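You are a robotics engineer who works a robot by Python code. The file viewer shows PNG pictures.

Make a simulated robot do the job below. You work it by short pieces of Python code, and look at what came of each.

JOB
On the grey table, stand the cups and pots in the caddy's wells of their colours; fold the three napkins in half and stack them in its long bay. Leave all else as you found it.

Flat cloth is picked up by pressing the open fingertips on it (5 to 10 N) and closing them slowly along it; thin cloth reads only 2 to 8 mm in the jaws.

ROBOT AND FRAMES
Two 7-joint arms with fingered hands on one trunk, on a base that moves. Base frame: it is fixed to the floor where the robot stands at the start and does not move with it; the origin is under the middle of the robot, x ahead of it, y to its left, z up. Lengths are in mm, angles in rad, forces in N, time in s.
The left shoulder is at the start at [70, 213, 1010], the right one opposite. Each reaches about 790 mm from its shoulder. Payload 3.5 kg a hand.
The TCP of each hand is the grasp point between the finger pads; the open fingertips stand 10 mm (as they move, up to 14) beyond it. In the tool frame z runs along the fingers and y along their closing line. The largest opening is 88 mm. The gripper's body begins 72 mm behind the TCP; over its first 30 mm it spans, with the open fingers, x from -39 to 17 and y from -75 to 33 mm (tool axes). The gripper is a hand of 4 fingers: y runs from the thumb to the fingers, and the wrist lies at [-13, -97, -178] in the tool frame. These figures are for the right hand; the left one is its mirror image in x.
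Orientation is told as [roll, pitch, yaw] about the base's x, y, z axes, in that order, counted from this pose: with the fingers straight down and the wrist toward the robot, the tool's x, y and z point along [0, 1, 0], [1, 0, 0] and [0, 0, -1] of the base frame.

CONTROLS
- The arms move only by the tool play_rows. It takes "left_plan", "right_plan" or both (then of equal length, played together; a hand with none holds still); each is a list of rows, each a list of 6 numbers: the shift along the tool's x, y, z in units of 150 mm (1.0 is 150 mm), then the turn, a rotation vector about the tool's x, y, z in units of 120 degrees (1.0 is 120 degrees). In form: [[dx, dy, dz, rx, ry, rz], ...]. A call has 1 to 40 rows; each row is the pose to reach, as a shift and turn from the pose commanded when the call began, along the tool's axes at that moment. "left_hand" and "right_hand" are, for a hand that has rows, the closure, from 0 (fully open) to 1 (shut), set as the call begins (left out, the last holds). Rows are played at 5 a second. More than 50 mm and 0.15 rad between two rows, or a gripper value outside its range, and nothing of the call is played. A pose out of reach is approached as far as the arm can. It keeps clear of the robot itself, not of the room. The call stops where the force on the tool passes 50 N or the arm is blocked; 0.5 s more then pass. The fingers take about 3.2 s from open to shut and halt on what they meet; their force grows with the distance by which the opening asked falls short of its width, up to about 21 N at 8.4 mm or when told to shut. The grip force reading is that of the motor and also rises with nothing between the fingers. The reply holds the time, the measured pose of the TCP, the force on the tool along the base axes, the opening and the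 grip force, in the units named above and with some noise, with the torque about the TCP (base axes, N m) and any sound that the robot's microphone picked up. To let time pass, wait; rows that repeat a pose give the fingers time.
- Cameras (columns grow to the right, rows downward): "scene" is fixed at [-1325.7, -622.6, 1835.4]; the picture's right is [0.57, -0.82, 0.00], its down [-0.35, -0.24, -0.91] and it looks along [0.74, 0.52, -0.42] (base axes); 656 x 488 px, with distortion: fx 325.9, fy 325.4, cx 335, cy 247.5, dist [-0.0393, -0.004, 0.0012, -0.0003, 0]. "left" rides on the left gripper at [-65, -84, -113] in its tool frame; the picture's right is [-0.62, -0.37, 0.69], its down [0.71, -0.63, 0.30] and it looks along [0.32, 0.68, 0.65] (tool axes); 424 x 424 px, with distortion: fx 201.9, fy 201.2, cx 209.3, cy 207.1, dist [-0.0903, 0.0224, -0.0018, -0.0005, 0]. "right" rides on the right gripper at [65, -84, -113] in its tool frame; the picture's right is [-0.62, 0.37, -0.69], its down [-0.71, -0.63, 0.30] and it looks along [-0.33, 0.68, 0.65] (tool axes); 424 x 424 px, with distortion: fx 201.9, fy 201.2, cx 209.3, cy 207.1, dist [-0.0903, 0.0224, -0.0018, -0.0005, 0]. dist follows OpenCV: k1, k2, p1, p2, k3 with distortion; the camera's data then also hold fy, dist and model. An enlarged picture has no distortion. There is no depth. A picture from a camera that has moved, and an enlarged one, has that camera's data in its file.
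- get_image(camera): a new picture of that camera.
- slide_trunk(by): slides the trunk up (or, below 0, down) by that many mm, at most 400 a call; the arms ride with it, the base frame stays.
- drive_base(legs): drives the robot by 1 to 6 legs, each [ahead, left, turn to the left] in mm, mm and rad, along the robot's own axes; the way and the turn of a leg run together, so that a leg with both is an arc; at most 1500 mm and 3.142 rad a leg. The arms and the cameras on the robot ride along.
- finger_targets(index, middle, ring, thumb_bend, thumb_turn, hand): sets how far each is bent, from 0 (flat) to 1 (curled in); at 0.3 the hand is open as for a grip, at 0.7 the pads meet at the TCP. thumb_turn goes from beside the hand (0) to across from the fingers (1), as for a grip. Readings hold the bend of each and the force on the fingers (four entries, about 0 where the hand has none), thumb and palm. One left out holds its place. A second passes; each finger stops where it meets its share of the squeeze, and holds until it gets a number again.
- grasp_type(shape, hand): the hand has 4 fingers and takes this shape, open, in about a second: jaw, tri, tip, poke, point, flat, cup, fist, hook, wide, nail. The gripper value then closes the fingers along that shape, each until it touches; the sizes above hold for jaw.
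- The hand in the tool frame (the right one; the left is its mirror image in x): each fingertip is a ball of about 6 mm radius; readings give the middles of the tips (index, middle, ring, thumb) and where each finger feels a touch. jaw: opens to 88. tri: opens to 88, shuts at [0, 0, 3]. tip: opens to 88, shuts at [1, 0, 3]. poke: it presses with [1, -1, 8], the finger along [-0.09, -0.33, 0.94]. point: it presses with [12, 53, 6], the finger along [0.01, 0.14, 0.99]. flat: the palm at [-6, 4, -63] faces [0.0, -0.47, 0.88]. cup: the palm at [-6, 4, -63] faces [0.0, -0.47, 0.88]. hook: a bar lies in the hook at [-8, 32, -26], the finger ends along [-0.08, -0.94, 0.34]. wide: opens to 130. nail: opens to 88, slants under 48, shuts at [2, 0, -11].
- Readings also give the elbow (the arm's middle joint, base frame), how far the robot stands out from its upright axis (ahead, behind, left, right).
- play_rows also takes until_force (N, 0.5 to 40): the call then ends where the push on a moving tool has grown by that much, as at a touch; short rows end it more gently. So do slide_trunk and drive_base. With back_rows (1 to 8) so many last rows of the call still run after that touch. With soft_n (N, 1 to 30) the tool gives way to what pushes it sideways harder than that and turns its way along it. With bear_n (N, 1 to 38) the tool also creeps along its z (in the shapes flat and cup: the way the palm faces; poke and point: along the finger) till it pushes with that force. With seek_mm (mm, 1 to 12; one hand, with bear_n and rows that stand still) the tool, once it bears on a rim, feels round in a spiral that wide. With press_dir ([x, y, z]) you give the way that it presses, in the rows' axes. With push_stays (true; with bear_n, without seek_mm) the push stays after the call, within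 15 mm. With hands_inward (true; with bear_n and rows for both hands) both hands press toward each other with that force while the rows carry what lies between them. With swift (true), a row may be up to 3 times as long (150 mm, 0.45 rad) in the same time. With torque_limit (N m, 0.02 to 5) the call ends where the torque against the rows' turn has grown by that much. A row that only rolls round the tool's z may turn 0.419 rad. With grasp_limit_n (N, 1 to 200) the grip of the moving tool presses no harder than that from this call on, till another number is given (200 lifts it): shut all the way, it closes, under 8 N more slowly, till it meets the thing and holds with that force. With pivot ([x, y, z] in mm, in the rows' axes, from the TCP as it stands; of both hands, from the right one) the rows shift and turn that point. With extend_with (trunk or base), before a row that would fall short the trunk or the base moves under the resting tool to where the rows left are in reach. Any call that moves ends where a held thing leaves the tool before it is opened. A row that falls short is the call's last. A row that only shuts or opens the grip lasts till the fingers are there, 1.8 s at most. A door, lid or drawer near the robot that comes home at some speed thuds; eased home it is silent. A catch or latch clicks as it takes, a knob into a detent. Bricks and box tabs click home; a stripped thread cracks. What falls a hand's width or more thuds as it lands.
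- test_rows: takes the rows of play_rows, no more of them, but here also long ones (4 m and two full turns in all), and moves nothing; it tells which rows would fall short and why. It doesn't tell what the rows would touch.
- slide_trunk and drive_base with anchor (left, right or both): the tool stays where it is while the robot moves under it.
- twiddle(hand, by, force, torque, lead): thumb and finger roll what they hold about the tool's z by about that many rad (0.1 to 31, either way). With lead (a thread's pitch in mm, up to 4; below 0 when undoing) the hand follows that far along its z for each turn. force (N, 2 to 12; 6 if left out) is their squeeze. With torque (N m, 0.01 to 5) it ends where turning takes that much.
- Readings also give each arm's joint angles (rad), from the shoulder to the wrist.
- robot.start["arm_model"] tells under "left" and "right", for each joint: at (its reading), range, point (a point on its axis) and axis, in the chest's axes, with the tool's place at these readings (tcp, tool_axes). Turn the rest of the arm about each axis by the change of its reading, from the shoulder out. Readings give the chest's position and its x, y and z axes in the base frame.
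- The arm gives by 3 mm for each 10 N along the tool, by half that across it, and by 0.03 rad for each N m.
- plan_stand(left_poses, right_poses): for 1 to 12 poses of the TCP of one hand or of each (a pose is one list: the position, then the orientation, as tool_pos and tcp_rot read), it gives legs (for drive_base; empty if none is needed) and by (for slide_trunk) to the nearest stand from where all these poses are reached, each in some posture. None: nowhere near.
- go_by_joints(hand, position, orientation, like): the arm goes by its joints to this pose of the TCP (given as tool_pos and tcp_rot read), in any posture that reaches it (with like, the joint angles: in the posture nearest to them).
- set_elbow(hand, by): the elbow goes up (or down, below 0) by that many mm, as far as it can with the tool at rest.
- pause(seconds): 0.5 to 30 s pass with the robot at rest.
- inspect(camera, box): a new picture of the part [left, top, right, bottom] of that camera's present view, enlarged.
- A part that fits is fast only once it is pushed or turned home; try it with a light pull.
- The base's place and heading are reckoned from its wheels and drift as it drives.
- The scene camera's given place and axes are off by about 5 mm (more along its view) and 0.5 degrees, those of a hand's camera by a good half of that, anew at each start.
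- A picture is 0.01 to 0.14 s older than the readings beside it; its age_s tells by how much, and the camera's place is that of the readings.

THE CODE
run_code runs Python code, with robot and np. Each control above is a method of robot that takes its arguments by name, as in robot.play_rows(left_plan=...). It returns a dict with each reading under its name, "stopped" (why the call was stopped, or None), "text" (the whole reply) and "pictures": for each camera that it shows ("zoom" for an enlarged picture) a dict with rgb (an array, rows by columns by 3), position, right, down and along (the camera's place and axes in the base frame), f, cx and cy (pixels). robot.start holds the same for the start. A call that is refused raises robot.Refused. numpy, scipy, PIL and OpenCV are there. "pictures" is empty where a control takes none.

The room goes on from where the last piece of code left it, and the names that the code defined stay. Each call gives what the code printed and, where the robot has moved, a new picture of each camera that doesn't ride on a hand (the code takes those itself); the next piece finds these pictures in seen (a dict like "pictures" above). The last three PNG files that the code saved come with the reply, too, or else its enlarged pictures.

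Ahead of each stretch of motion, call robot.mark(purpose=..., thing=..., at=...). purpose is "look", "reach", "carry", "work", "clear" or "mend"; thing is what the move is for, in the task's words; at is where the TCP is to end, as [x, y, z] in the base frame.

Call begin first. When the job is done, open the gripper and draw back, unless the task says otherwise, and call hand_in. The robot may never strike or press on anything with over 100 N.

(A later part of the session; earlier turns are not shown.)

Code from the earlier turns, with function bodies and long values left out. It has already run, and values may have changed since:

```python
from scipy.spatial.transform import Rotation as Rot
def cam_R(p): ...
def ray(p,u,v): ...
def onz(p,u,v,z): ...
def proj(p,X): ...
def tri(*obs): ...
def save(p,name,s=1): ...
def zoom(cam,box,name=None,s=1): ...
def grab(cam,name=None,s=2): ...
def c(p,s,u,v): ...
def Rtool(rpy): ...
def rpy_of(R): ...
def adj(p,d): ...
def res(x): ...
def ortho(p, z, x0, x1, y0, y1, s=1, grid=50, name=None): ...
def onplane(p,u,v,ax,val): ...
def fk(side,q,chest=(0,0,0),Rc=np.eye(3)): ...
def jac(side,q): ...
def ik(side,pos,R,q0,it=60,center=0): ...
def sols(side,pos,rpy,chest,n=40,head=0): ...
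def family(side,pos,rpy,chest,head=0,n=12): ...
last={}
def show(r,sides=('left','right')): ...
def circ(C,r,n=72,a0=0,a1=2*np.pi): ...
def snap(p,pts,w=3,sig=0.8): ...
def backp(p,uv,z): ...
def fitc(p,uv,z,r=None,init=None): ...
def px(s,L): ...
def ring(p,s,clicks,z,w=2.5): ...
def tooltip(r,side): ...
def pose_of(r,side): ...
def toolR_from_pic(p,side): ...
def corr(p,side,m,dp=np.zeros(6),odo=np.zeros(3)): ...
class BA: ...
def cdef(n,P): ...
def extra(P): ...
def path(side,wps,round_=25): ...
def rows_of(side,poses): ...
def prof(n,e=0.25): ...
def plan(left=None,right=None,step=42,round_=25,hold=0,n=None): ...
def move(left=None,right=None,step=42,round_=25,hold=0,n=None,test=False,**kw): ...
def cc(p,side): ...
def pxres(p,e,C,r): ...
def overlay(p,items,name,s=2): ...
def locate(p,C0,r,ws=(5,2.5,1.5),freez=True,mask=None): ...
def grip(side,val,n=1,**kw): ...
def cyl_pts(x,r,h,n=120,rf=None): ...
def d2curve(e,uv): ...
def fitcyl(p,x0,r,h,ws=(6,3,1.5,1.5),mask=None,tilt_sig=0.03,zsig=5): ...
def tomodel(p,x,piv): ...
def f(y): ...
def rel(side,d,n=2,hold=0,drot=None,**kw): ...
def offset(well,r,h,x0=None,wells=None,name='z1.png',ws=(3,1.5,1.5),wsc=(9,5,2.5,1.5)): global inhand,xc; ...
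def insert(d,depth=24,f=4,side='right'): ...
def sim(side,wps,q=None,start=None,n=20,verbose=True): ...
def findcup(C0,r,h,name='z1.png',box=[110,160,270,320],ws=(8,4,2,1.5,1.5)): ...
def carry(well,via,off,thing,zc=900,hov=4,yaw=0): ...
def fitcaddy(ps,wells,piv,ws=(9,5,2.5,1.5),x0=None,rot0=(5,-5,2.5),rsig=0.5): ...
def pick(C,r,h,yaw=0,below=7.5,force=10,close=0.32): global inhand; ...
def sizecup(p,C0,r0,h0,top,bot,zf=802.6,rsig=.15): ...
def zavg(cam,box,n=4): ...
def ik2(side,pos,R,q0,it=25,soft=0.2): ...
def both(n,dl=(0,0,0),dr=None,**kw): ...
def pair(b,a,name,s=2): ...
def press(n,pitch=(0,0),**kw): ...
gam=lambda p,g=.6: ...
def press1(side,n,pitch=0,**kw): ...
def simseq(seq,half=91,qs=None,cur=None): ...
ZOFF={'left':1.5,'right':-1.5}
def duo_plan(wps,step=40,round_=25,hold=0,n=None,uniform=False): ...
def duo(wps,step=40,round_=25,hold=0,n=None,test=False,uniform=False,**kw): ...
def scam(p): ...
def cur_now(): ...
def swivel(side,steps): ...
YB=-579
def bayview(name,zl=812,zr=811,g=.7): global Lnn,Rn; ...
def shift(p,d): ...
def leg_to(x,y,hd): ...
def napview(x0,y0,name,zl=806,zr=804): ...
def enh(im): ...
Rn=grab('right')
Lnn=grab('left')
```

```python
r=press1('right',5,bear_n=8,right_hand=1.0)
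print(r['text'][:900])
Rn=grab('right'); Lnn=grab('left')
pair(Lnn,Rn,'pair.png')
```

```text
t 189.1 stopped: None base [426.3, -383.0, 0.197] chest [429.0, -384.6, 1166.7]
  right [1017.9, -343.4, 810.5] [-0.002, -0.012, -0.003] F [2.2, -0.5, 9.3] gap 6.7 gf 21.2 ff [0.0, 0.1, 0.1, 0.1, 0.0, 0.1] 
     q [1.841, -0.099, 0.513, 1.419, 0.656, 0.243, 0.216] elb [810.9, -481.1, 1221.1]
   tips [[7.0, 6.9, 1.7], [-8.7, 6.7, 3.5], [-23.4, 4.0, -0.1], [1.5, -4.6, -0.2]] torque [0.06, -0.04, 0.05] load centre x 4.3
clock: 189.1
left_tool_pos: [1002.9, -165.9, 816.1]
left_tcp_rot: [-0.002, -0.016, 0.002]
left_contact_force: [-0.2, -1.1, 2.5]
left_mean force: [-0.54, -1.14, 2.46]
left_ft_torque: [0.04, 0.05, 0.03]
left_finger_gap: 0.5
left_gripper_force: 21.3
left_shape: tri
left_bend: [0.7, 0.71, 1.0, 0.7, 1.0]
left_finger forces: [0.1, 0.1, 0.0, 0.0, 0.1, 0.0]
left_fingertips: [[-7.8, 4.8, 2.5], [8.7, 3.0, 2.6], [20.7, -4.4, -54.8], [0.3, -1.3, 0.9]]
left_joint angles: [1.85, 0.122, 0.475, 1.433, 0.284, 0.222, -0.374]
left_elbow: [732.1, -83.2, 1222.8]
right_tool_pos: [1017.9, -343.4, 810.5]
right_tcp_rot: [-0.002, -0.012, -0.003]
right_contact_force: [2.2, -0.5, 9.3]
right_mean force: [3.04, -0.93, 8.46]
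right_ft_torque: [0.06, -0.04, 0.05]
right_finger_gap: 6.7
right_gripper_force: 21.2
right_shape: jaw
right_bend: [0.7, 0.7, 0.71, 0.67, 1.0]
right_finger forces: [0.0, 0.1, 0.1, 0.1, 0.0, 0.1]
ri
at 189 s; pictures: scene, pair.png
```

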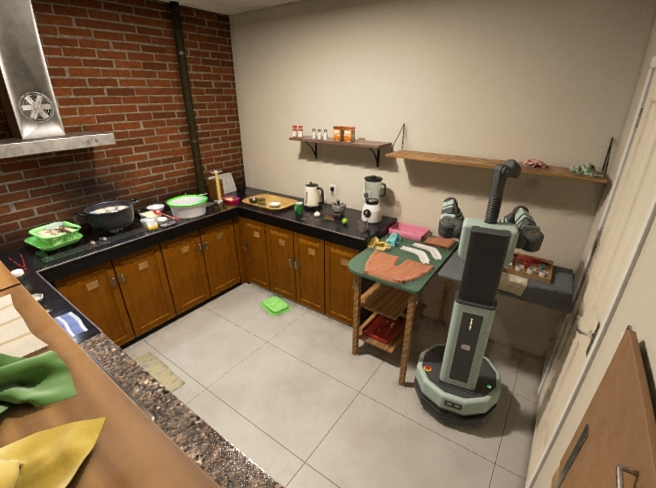

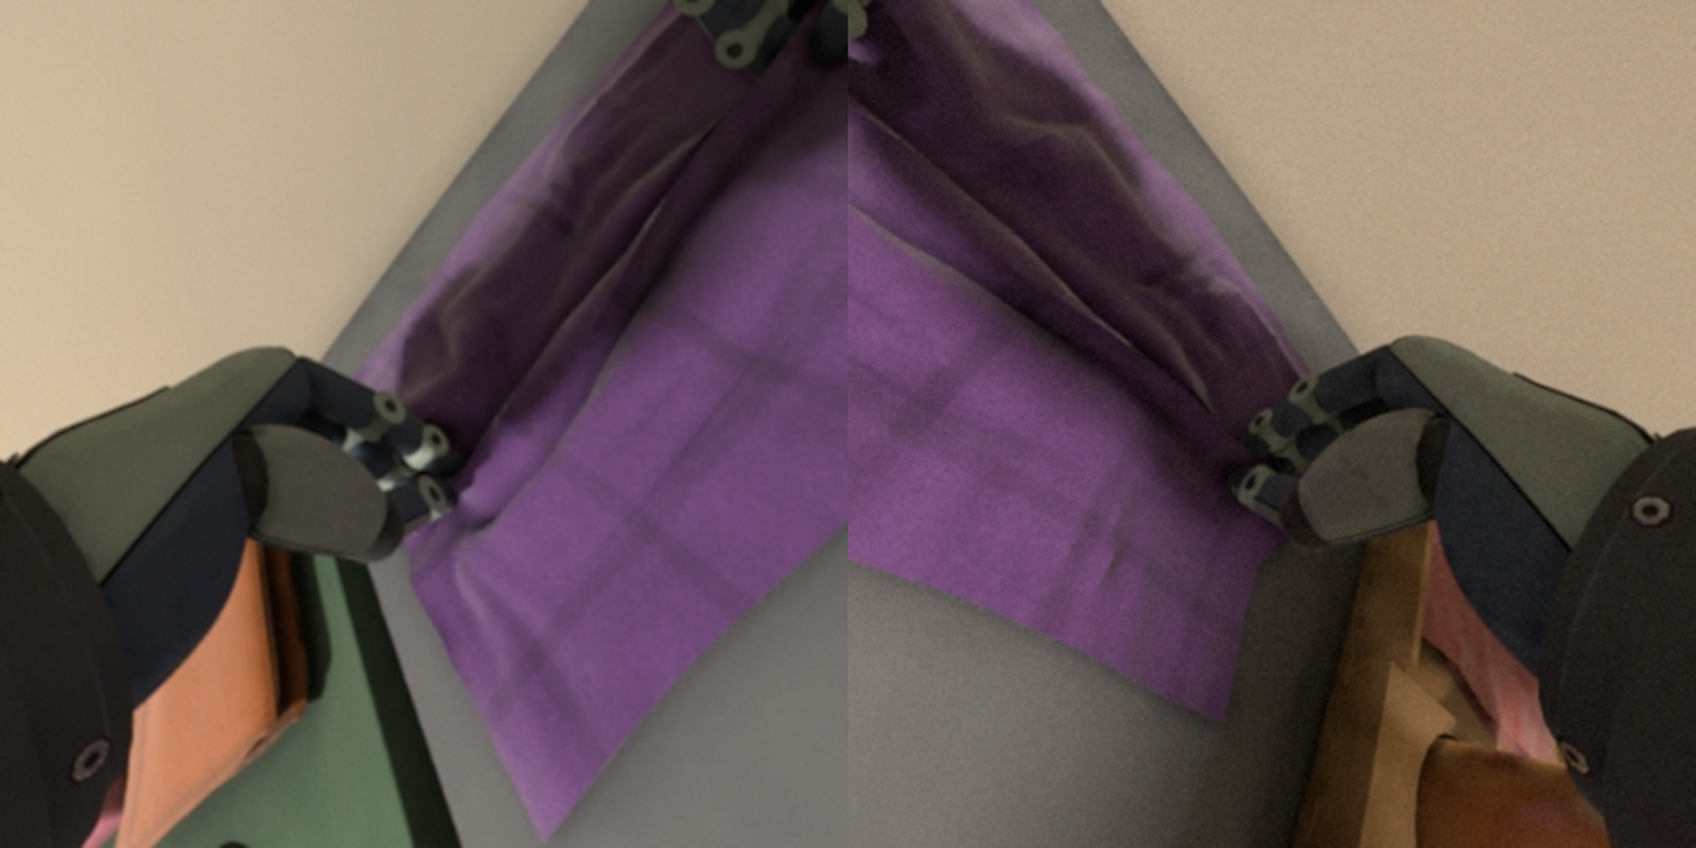

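```python
napview(1010,-270,'nv.png',zl=806,zr=804)
```

```text
at 189 s; pictures: nv.png
```

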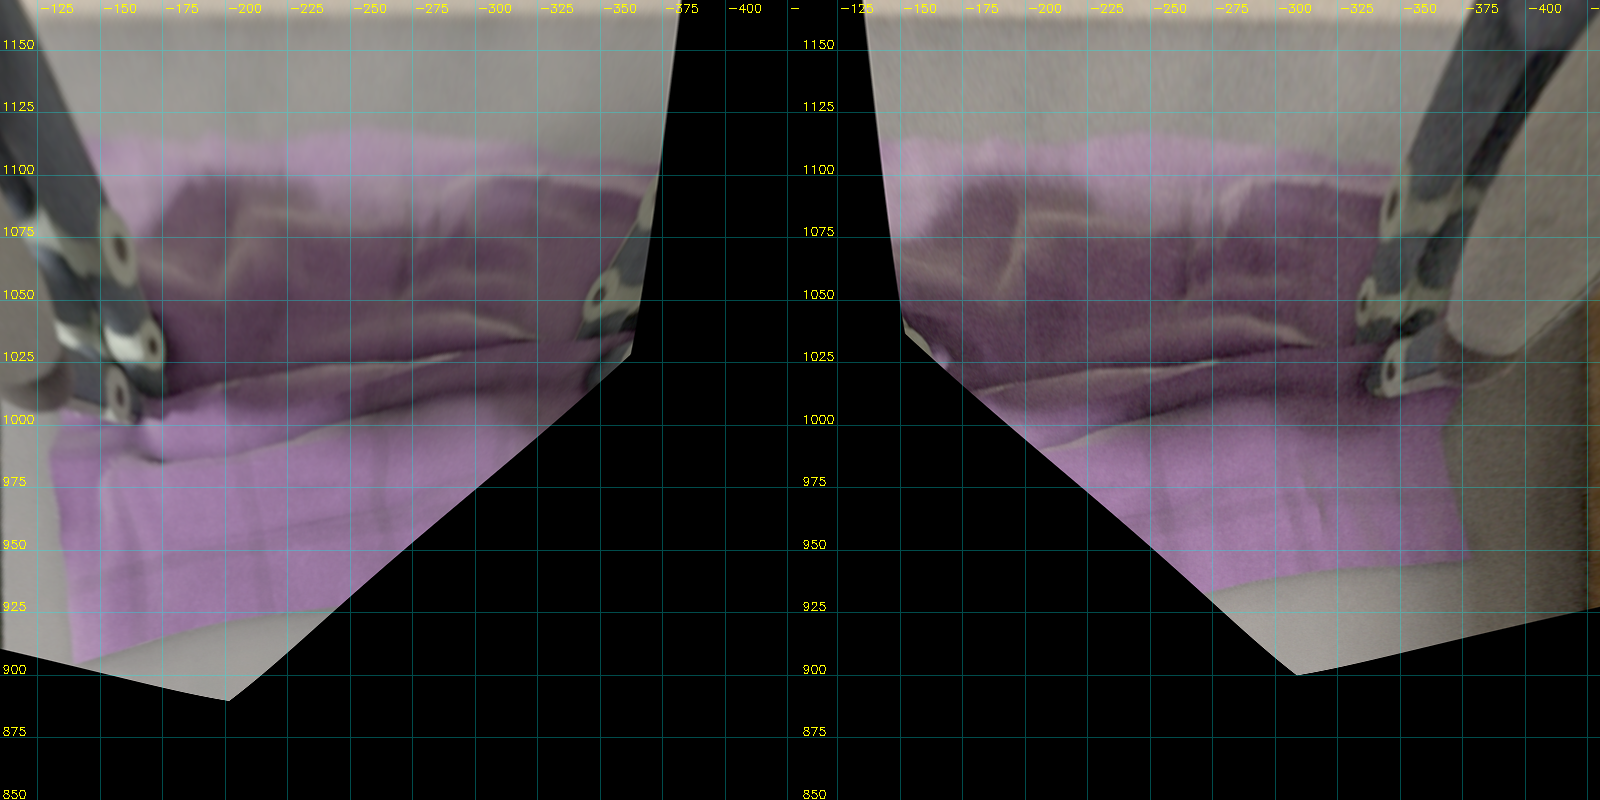

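```python
print(ZOFF)
robot.mark(purpose='work',thing='purple napkin (fold in half)',at=[1000,-255,900])
duo([((1008,-255,850),0.06,89.5),((1000,-255,900),0.03,89.5)],step=12,round_=12)
Rn=grab('right'); Lnn=grab('left')
pair(Lnn,Rn,'pair.png')
```

```text
{'left': 1.5, 'right': -1.5}
t 191.8 stopped: None base [426.3, -383.0, 0.197] chest [430.5, -384.0, 1167.0]
  left [998.1, -165.5, 900.8] [0.0, -0.002, 0.033] F [0.0, -1.3, 0.1] gap 0.5 gf 21.1 ff [0.0, 0.1, 0.0, 0.1, 0.1, 0.1] 
     q [2.084, 0.152, 0.518, 1.581, 0.4, 0.122, -0.295] elb [708.9, -80.0, 1290.0]
  right [1001.1, -343.6, 894.1] [0.003, 0.011, 0.035] F [0.3, 1.1, 0.0] gap 1.9 gf 21.1 ff [0.1, 0.1, 0.0, 0.0, 0.0, 0.0] 
     q [2.098, -0.033, 0.586, 1.637, 0.689, 0.154, 0.222] elb [793.1, -502.2, 1294.0]
   spacing 178.3
at 192 s; pictures: scene, pair.png
```

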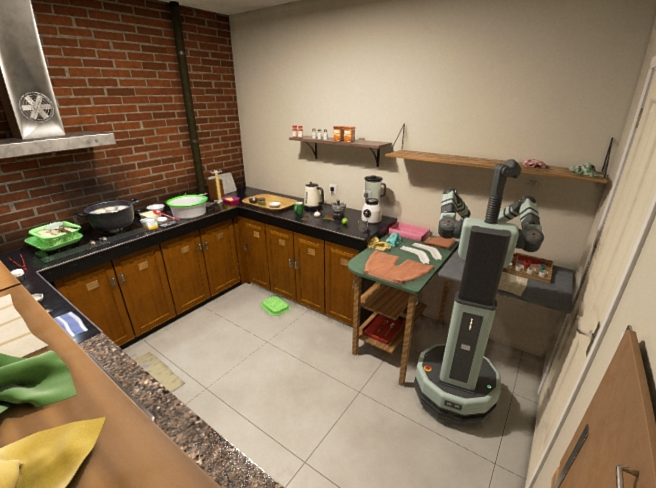

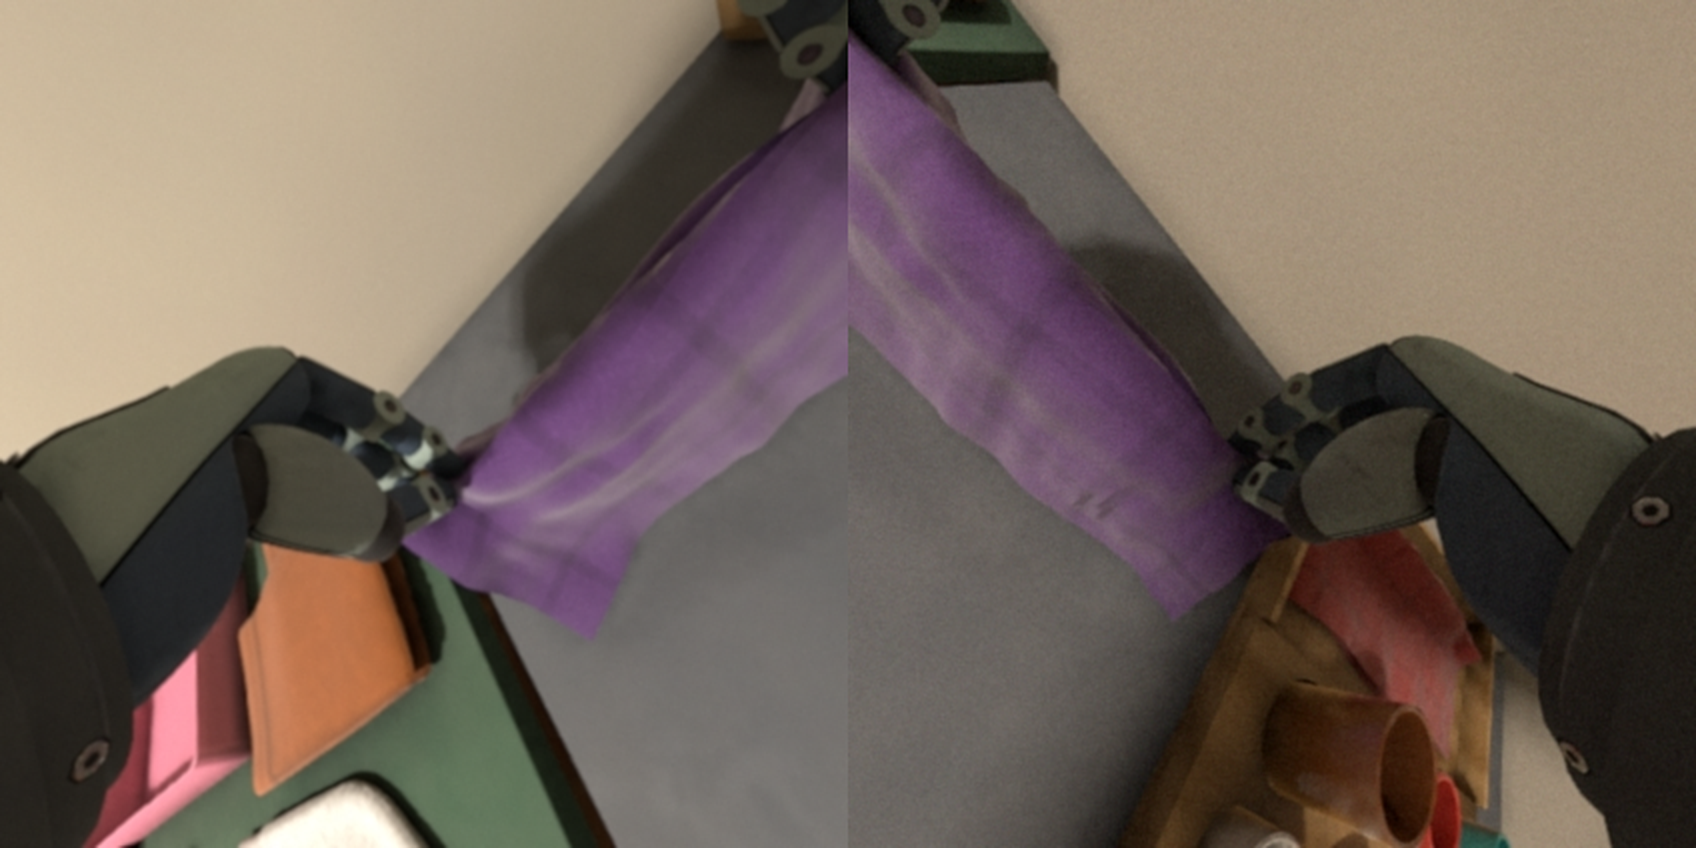

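```python
for Qz in (1167,):
  for Qp in ((481,-391,-0.285),(481,-386,-0.24),(481,-383,-0.2)):
    Qc=(Qp[0]+4,Qp[1]-1,Qz,Qp[2]); print(Qp)
    simseq([('start',Qc,(910,YB,1015)),('s2',Qc,(910,YB,972)),('a',Qc,(940,YB,948)),('b',Qc,(1000,YB,923)),('c',Qc,(1060,YB,882)),('end',Qc,(1108,YB,850)),('up',Qc,(1085,YB,915))],half=88,cur=cur_now())
```

```text
(481, -391, -0.285)
start   | l e0.000 mg 0.31 q2 -0.09 q4 2.06 q5 1.02 elb [ 773. -305. 1394.] | r e0.000 mg 0.36 q2 0.43 q4 2.15 q5 0.43 elb [ 617. -764. 1390.]
s2      | l e0.000 mg 0.25 q2 -0.15 q4 2.07 q5 1.01 elb [ 788. -327. 1371.] | r e0.000 mg 0.36 q2 0.41 q4 2.15 q5 0.39 elb [ 644. -769. 1369.]
a       | l e0.000 mg 0.25 q2 -0.15 q4 1.98 q5 0.96 elb [ 807. -331. 1350.] | r e0.000 mg 0.38 q2 0.36 q4 2.02 q5 0.36 elb [ 673. -763. 1348.]
b       | l e0.000 mg 0.25 q2 -0.13 q4 1.77 q5 0.87 elb [ 833. -328. 1320.] | r e0.000 mg 0.53 q2 0.27 q4 1.74 q5 0.32 elb [ 713. -746. 1313.]
c       | l e0.000 mg 0.27 q2 -0.13 q4 1.50 q5 0.76 elb [ 856. -332. 1274.] | r e0.000 mg 0.56 q2 0.15 q4 1.39 q5 0.28 elb [ 752. -723. 1258.]
end     | l e0.000 mg 0.26 q2 -0.14 q4 1.23 q5 0.67 elb [ 868. -338. 1228.] | r e0.000 mg 0.45 q2 0.05 q4 1.01 q5 0.26 elb [ 774. -696. 1200.]
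up      | l e0.000 mg 0.26 q2 -0.11 q4 1.43 q5 0.74 elb [ 854. -326. 1286.] | r e0.000 mg 0.46 q2 0.12 q4 1.27 q5 0.31 elb [ 754. -712. 1265.]
(481, -386, -0.24)
start   | l e0.000 mg 0.26 q2 -0.14 q4 2.00 q5 1.02 elb [ 767. -301. 1389.] | r e0.000 mg 0.33 q2 0.48 q4 2.18 q5 0.44 elb [ 618. -767. 1389.]
s2      | l e0.000 mg 0.20 q2 -0.20 q4 2.01 q5 1.00 elb [ 782. -321. 1366.] | r e0.000 mg 0.32 q2 0.48 q4 2.19 q5 0.40 elb [ 645. -772. 1369.]
a       | l e0.000 mg 0.20 q2 -0.20 q4 1.91 q5 0.96 elb [ 800. -325. 1345.] | r e0.000 mg 0.34 q2 0.43 q4 2.06 q5 0.36 elb [ 675. -766. 1349.]
b       | l e0.000 mg 0.20 q2 -0.18 q4 1.70 q5 0.86 elb [ 825. -323. 1315.] | r e0.000 mg 0.49 q2 0.33 q4 1.78 q5 0.32 elb [ 717. -748. 1316.]
c       | l e0.000 mg 0.21 q2 -0.20 q4 1.43 q5 0.75 elb [ 847. -329. 1267.] | r e0.000 mg 0.63 q2 0.23 q4 1.44 q5 0.28 elb [ 757. -725. 1263.]
end     | l e0.000 mg 0.18 q2 -0.22 q4 1.13 q5 0.67 elb [ 858. -336. 1219.] | r e0.000 mg 0.52 q2 0.12 q4 1.08 q5 0.25 elb [ 780. -700. 1208.]
up      | l e0.000 mg 0.19 q2 -0.18 q4 1.34 q5 0.74 elb [ 845. -324. 1278.] | r e0.000 mg 0.53 q2 0.19 q4 1.33 q5 0.31 elb [ 758. -715. 1271.]
(481, -383, -0.2)
start   | l e0.000 mg 0.22 q2 -0.18 q4 1.95 q5 1.02 elb [ 762. -298. 1385.] | r e0.000 mg 0.29 q2 0.54 q4 2.22 q5 0.46 elb [ 619. -770. 1388.]
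s2      | l e0.000 mg 0.17 q2 -0.23 q4 1.96 q5 1.00 elb [ 776. -317. 1362.] | r e0.000 mg 0.29 q2 0.53 q4 2.22 q5 0.41 elb [ 646. -776. 1368.]
a       | l e0.000 mg 0.17 q2 -0.23 q4 1.86 q5 0.97 elb [ 796. -319. 1340.] | r e0.000 mg 0.31 q2 0.49 q4 2.09 q5 0.37 elb [ 678. -769. 1349.]
b       | l e0.000 mg 0.17 q2 -0.22 q4 1.65 q5 0.87 elb [ 820. -318. 1309.] | r e0.000 mg 0.45 q2 0.39 q4 1.82 q5 0.32 elb [ 720. -751. 1318.]
c       | l e0.000 mg 0.17 q2 -0.24 q4 1.36 q5 0.77 elb [ 841. -324. 1258.] | r e0.000 mg 0.69 q2 0.29 q4 1.48 q5 0.27 elb [ 761. -728. 1267.]
end     | l e0.000 mg 0.16 q2 -0.25 q4 1.03 q5 0.73 elb [ 853. -328. 1205.] | r e0.000 mg 0.59 q2 0.19 q4 1.14 q5 0.24 elb [ 786. -703. 1215.]
up      | l e0.000 mg 0.16 q2 -0.20 q4 1.26 q5 0.81 elb [ 844. -314. 1264.] | r e0.000 mg 0.60 q2 0.25 q4 1.38 q5 0.31 elb [ 762. -717. 1275.]
at 192 s; pictures: none, as the robot has not moved
```

```python
def rel_to_now(Q,p):
    x0,y0,h0=last['robot x, y, heading']
    d=Rot.from_euler('z',-Q[2]).as_matrix()@np.array([p[0]-Q[0],p[1]-Q[1],0]); w=Rot.from_euler('z',h0).as_matrix()@d
    return np.array([x0+w[0],y0+w[1],p[2]]),h0-Q[2]
Q=(481,-391,-0.285)
cpre,ypre=rel_to_now(Q,(905,YB,1020)); print(cpre,ypre)
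robot.mark(purpose='carry',thing='purple napkin',at=[905,YB,1020])
duo([((975,-262,985),0.10,87.5),(tuple(cpre),ypre,87.5)],step=24,round_=30)
Rn=grab('right'); Lnn=grab('left')
pair(Lnn,Rn,'pair.png')
```

```text
[ 889.14 -353.03 1020.  ] 0.482
t 195.8 stopped: None base [426.3, -383.0, 0.197] chest [429.4, -385.5, 1166.5]
  left [847.9, -274.4, 1021.5] [0.0, 0.004, 0.475] F [0.3, -1.1, 0.1] gap 0.0 gf 20.9 ff [0.1, 0.0, 0.0, 0.0, 0.0, 0.0] 
     q [2.58, -0.091, 0.944, 2.098, 0.965, -0.112, 0.719] elb [629.1, -178.0, 1405.2]
  right [929.3, -430.6, 1019.7] [0.002, 0.002, 0.473] F [-0.3, 0.6, 0.4] gap 0.0 gf 21.4 ff [0.0, 0.1, 0.1, 0.0, 0.1, 0.0] 
     q [2.606, 0.452, 0.531, 2.168, 0.501, 0.084, -0.342] elb [717.0, -662.0, 1388.2]
   spacing 176.1
at 196 s; pictures: scene, pair.png
```

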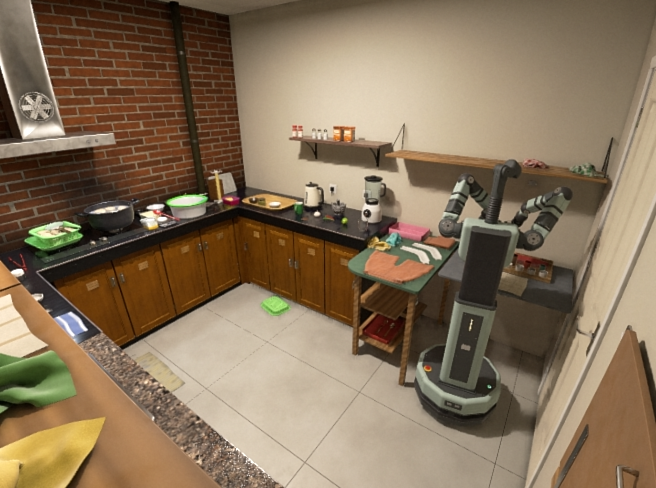

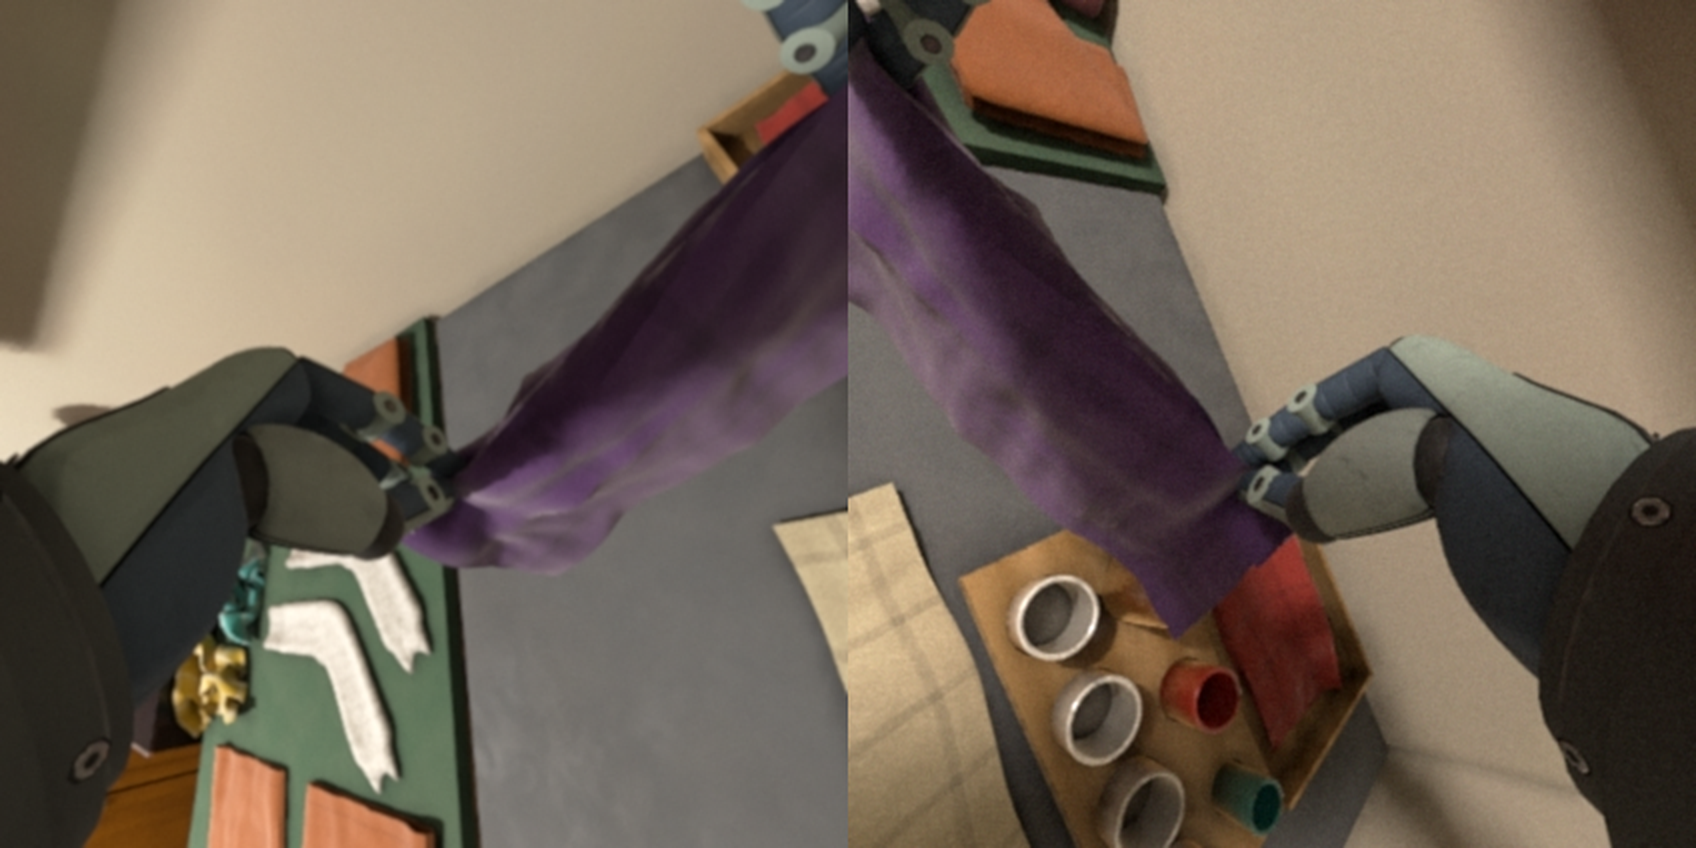

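```python
lg=leg_to(*Q); print(lg)
r=show(robot.drive_base(legs=[lg]))
Rn=grab('right'); Lnn=grab('left')
pair(Lnn,Rn,'pair.png')
```

```text
[55.534974155284644, -5.640678122709735, -0.482]
t 199.2 stopped: None base [483.2, -391.0, -0.284] chest [485.1, -393.7, 1166.6]
  left [907.6, -488.0, 1022.1] [-0.002, 0.004, -0.005] F [-0.5, -1.9, -0.2] gap 0.0 gf 20.9 ff [0.1, 0.0, 0.0, 0.1, 0.1, 0.1] 
     q [2.581, -0.089, 0.944, 2.101, 0.965, -0.112, 0.721] elb [758.1, -303.0, 1405.0]
  right [907.5, -664.1, 1019.5] [0.002, 0.002, -0.005] F [0.4, 1.9, 0.1] gap 0.0 gf 20.9 ff [0.0, 0.0, 0.0, 0.0, 0.0, 0.1] 
     q [2.606, 0.452, 0.531, 2.171, 0.501, 0.086, -0.342] elb [613.0, -772.9, 1388.1]
at 199 s; pictures: scene, pair.png
```

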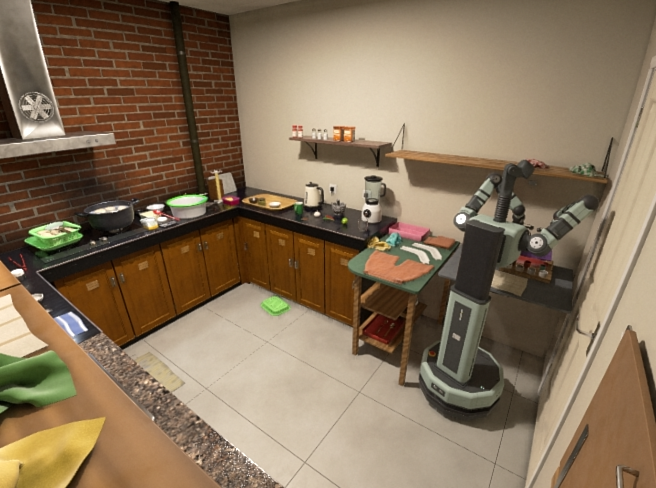

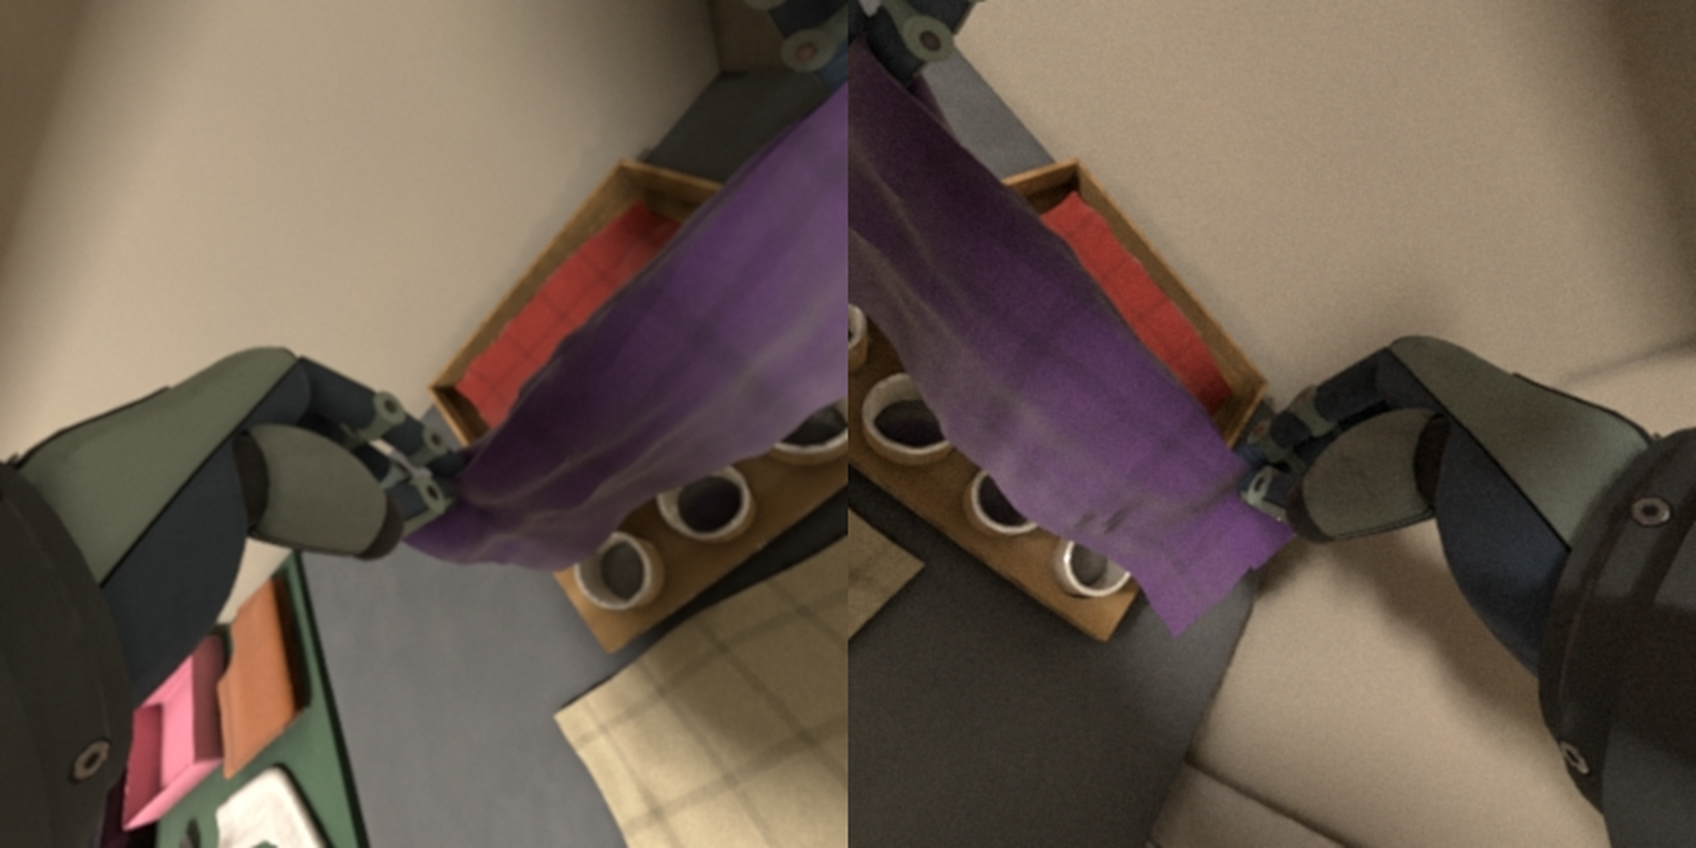

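```python
lc,rc=cc(Lnn,'left'),cc(Rn,'right')
h=lambda u,v:((u-.5)/2,(v-.5)/2)
for nm,l_,r_ in (('BL',(430,386),(1077-848,159)),('BR',(622,159),(1268-848,383))):
    print(nm,onz(lc,*h(*l_),834),onz(rc,*h(*r_),834))
print('FL',onz(lc,*h(612,654),803),'FR',onz(rc,*h(1108-848,641),803))
bayview('bay.png',834,834)
```

```text
BL [1155.8 -437.9  834. ] [1164.53 -430.84  834.  ]
BR [1158.21 -732.    834.  ] [1164.   -728.47  834.  ]
FL [ 854.59 -427.42  803.  ] FR [ 866.15 -743.83  803.  ]
at 200 s; pictures: bay.png
```

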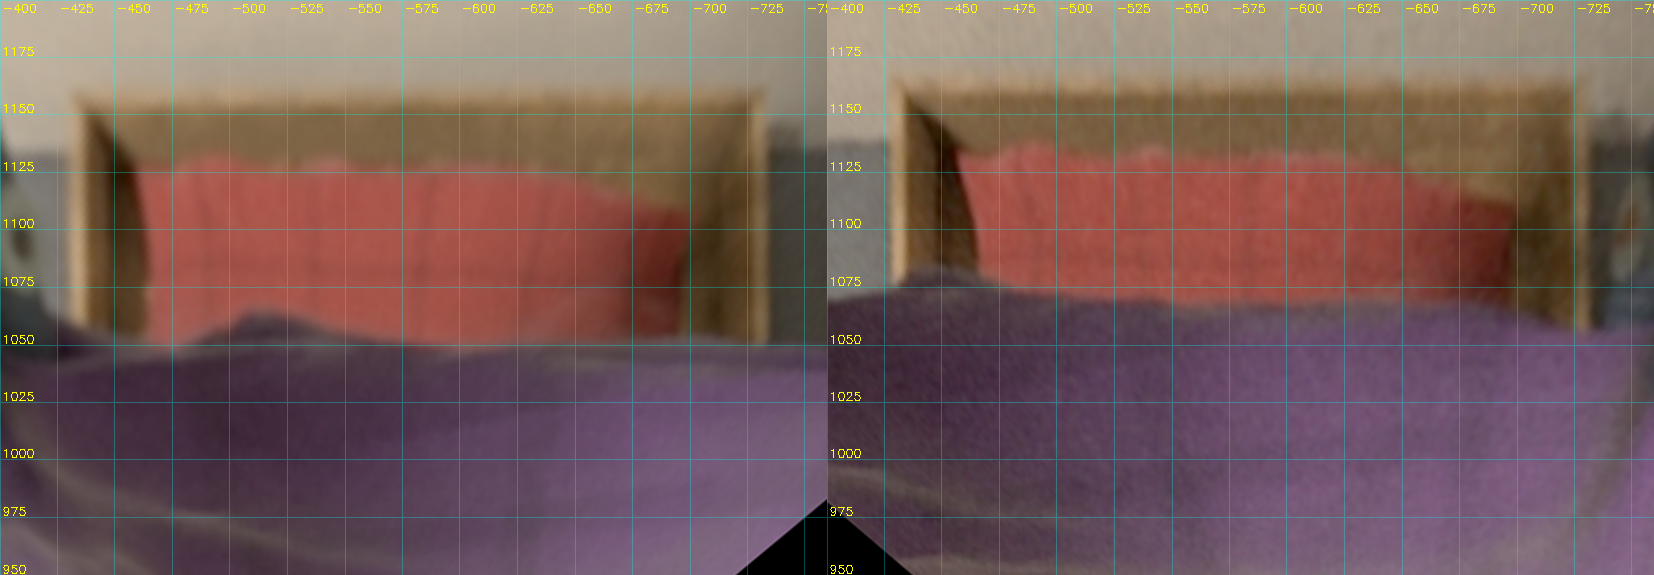

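```python
YB=-582
robot.mark(purpose='carry',thing='purple napkin',at=[1100,YB,850])
duo([((890,YB,975),-0.02,86),((940,YB,946),-0.04,86),((1000,YB,921),-0.06,86),((1055,YB,884),-0.08,86)],step=18,round_=20)
bayview('bay.png',818,817)
pair(Lnn,Rn,'pair.png')
```

```text
t 204.1 stopped: None base [483.3, -391.0, -0.284] chest [487.6, -394.7, 1166.6]
  left [1062.7, -496.5, 884.7] [0.0, 0.003, -0.075] F [0.0, -0.4, -0.3] gap 0.0 gf 21.3 ff [0.1, 0.0, 0.0, 0.0, 0.0, 0.1] 
     q [2.072, -0.138, 0.522, 1.536, 0.661, 0.089, 0.298] elb [850.0, -334.0, 1283.9]
  right [1048.9, -668.6, 881.9] [0.002, 0.004, -0.078] F [0.3, -0.2, -0.1] gap 0.0 gf 21.4 ff [0.0, 0.1, 0.0, 0.1, 0.0, 0.1] 
     q [2.005, 0.168, 0.518, 1.48, 0.36, 0.091, -0.387] elb [746.9, -727.0, 1268.0]
   spacing 172.7
at 204 s; pictures: scene, bay.png, pair.png
```

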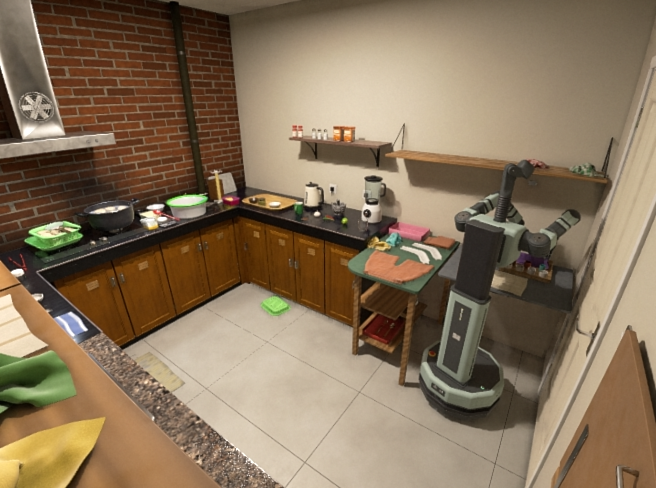

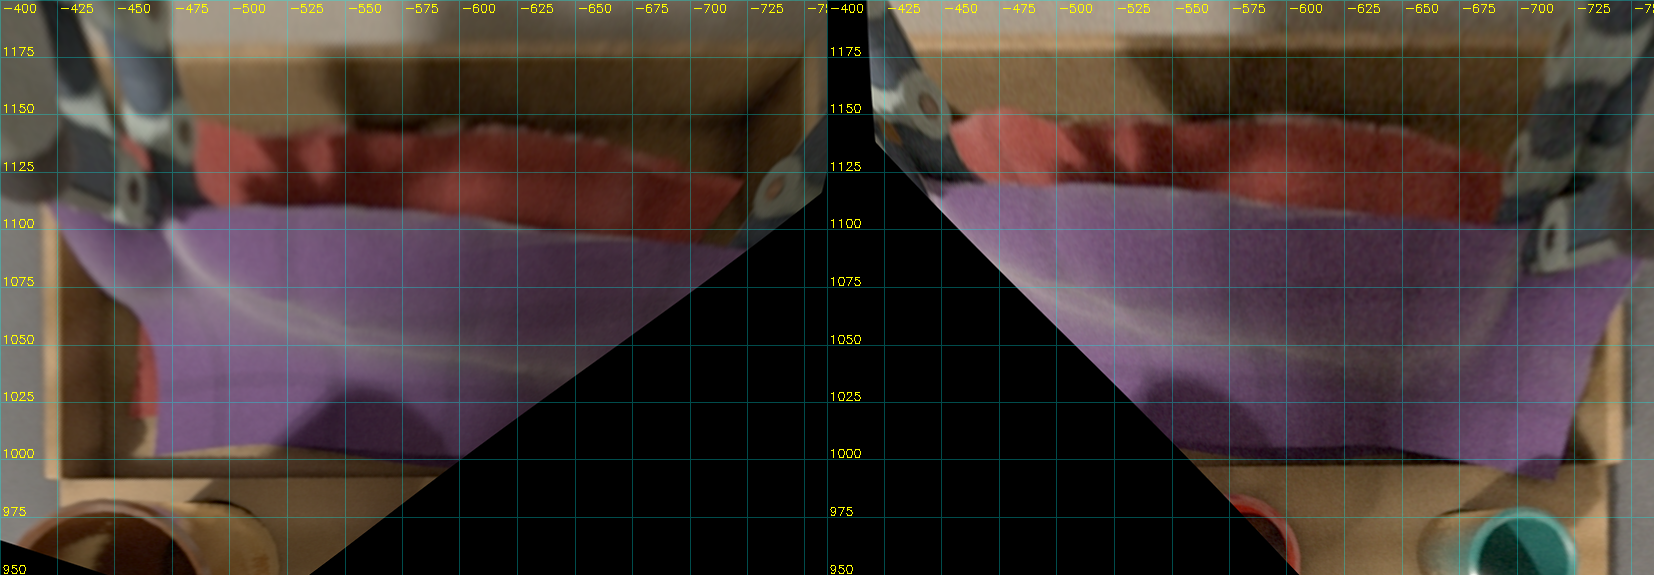

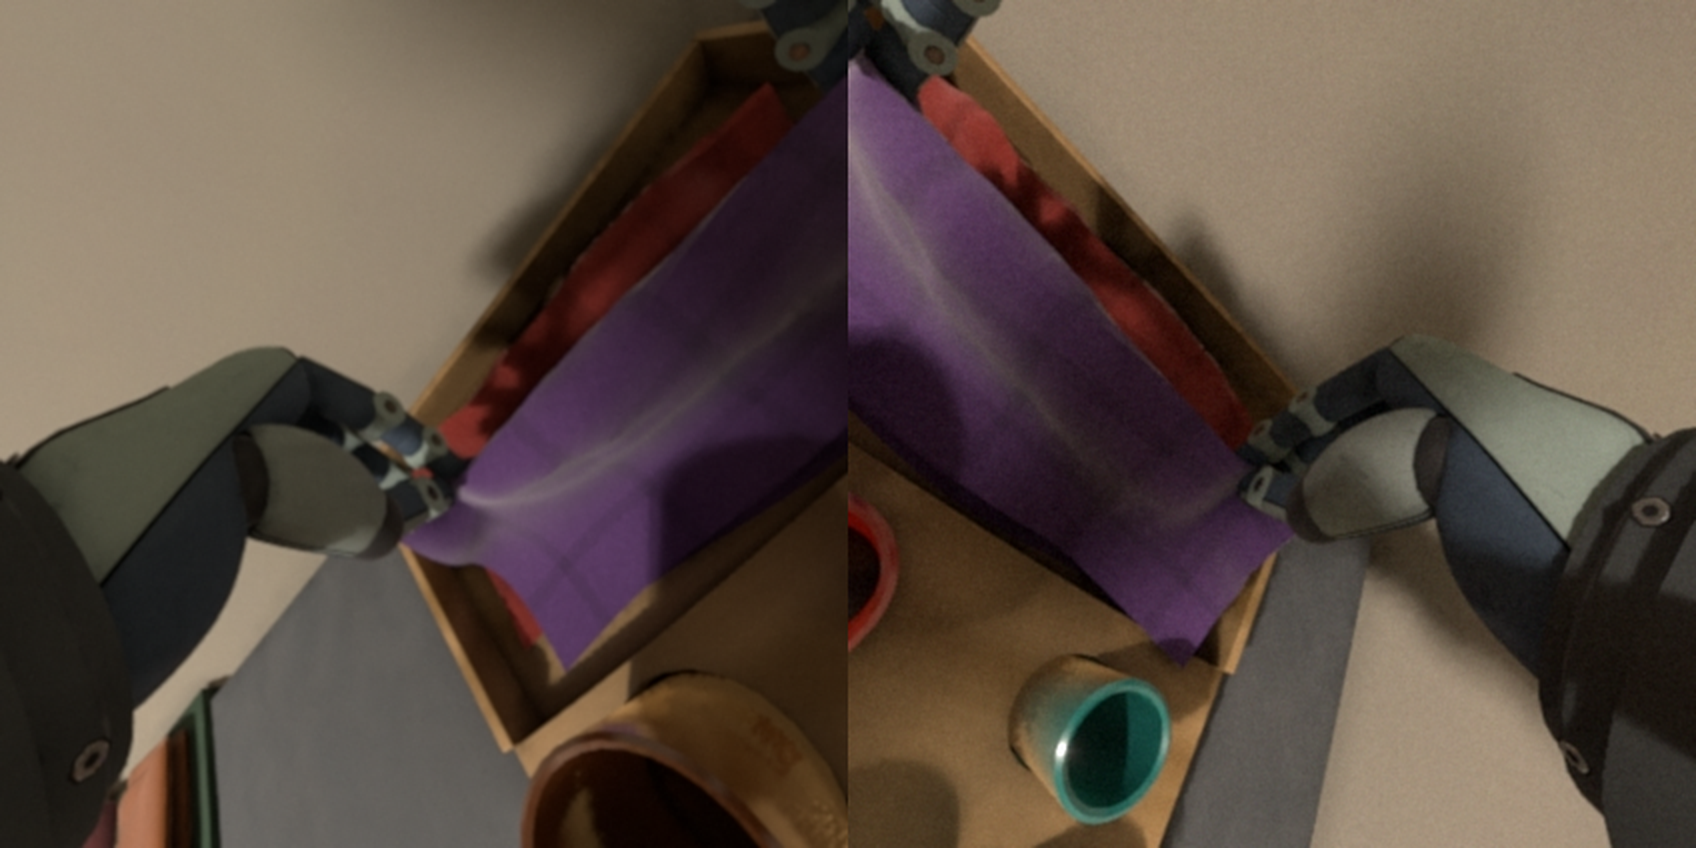

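```python
duo([((1080,-578,864),-0.10,86,0.10),((1098,-577,850),-0.11,86,0.18)],step=10,round_=10)
bayview('bay.png',818,817)
pair(Lnn,Rn,'pair.png')
```

```text
t 206.4 stopped: None base [483.3, -391.0, -0.284] chest [487.8, -394.6, 1166.6]
  left [1107.4, -492.1, 851.6] [0.0, 0.174, -0.114] F [-0.1, -0.3, -0.2] gap 0.0 gf 20.9 ff [0.0, 0.1, 0.0, 0.0, 0.1, 0.0] 
     q [1.887, -0.119, 0.433, 1.145, 0.536, -0.223, 0.066] elb [869.9, -332.0, 1232.0]
  right [1088.8, -662.7, 848.9] [-0.003, 0.173, -0.115] F [0.3, -0.1, 0.0] gap 0.0 gf 21.0 ff [0.0, 0.0, 0.0, 0.0, 0.1, 0.1] 
     q [1.787, -0.017, 0.496, 0.96, 0.431, -0.304, -0.401] elb [778.0, -679.9, 1205.0]
   spacing 171.6
at 206 s; pictures: scene, bay.png, pair.png
```

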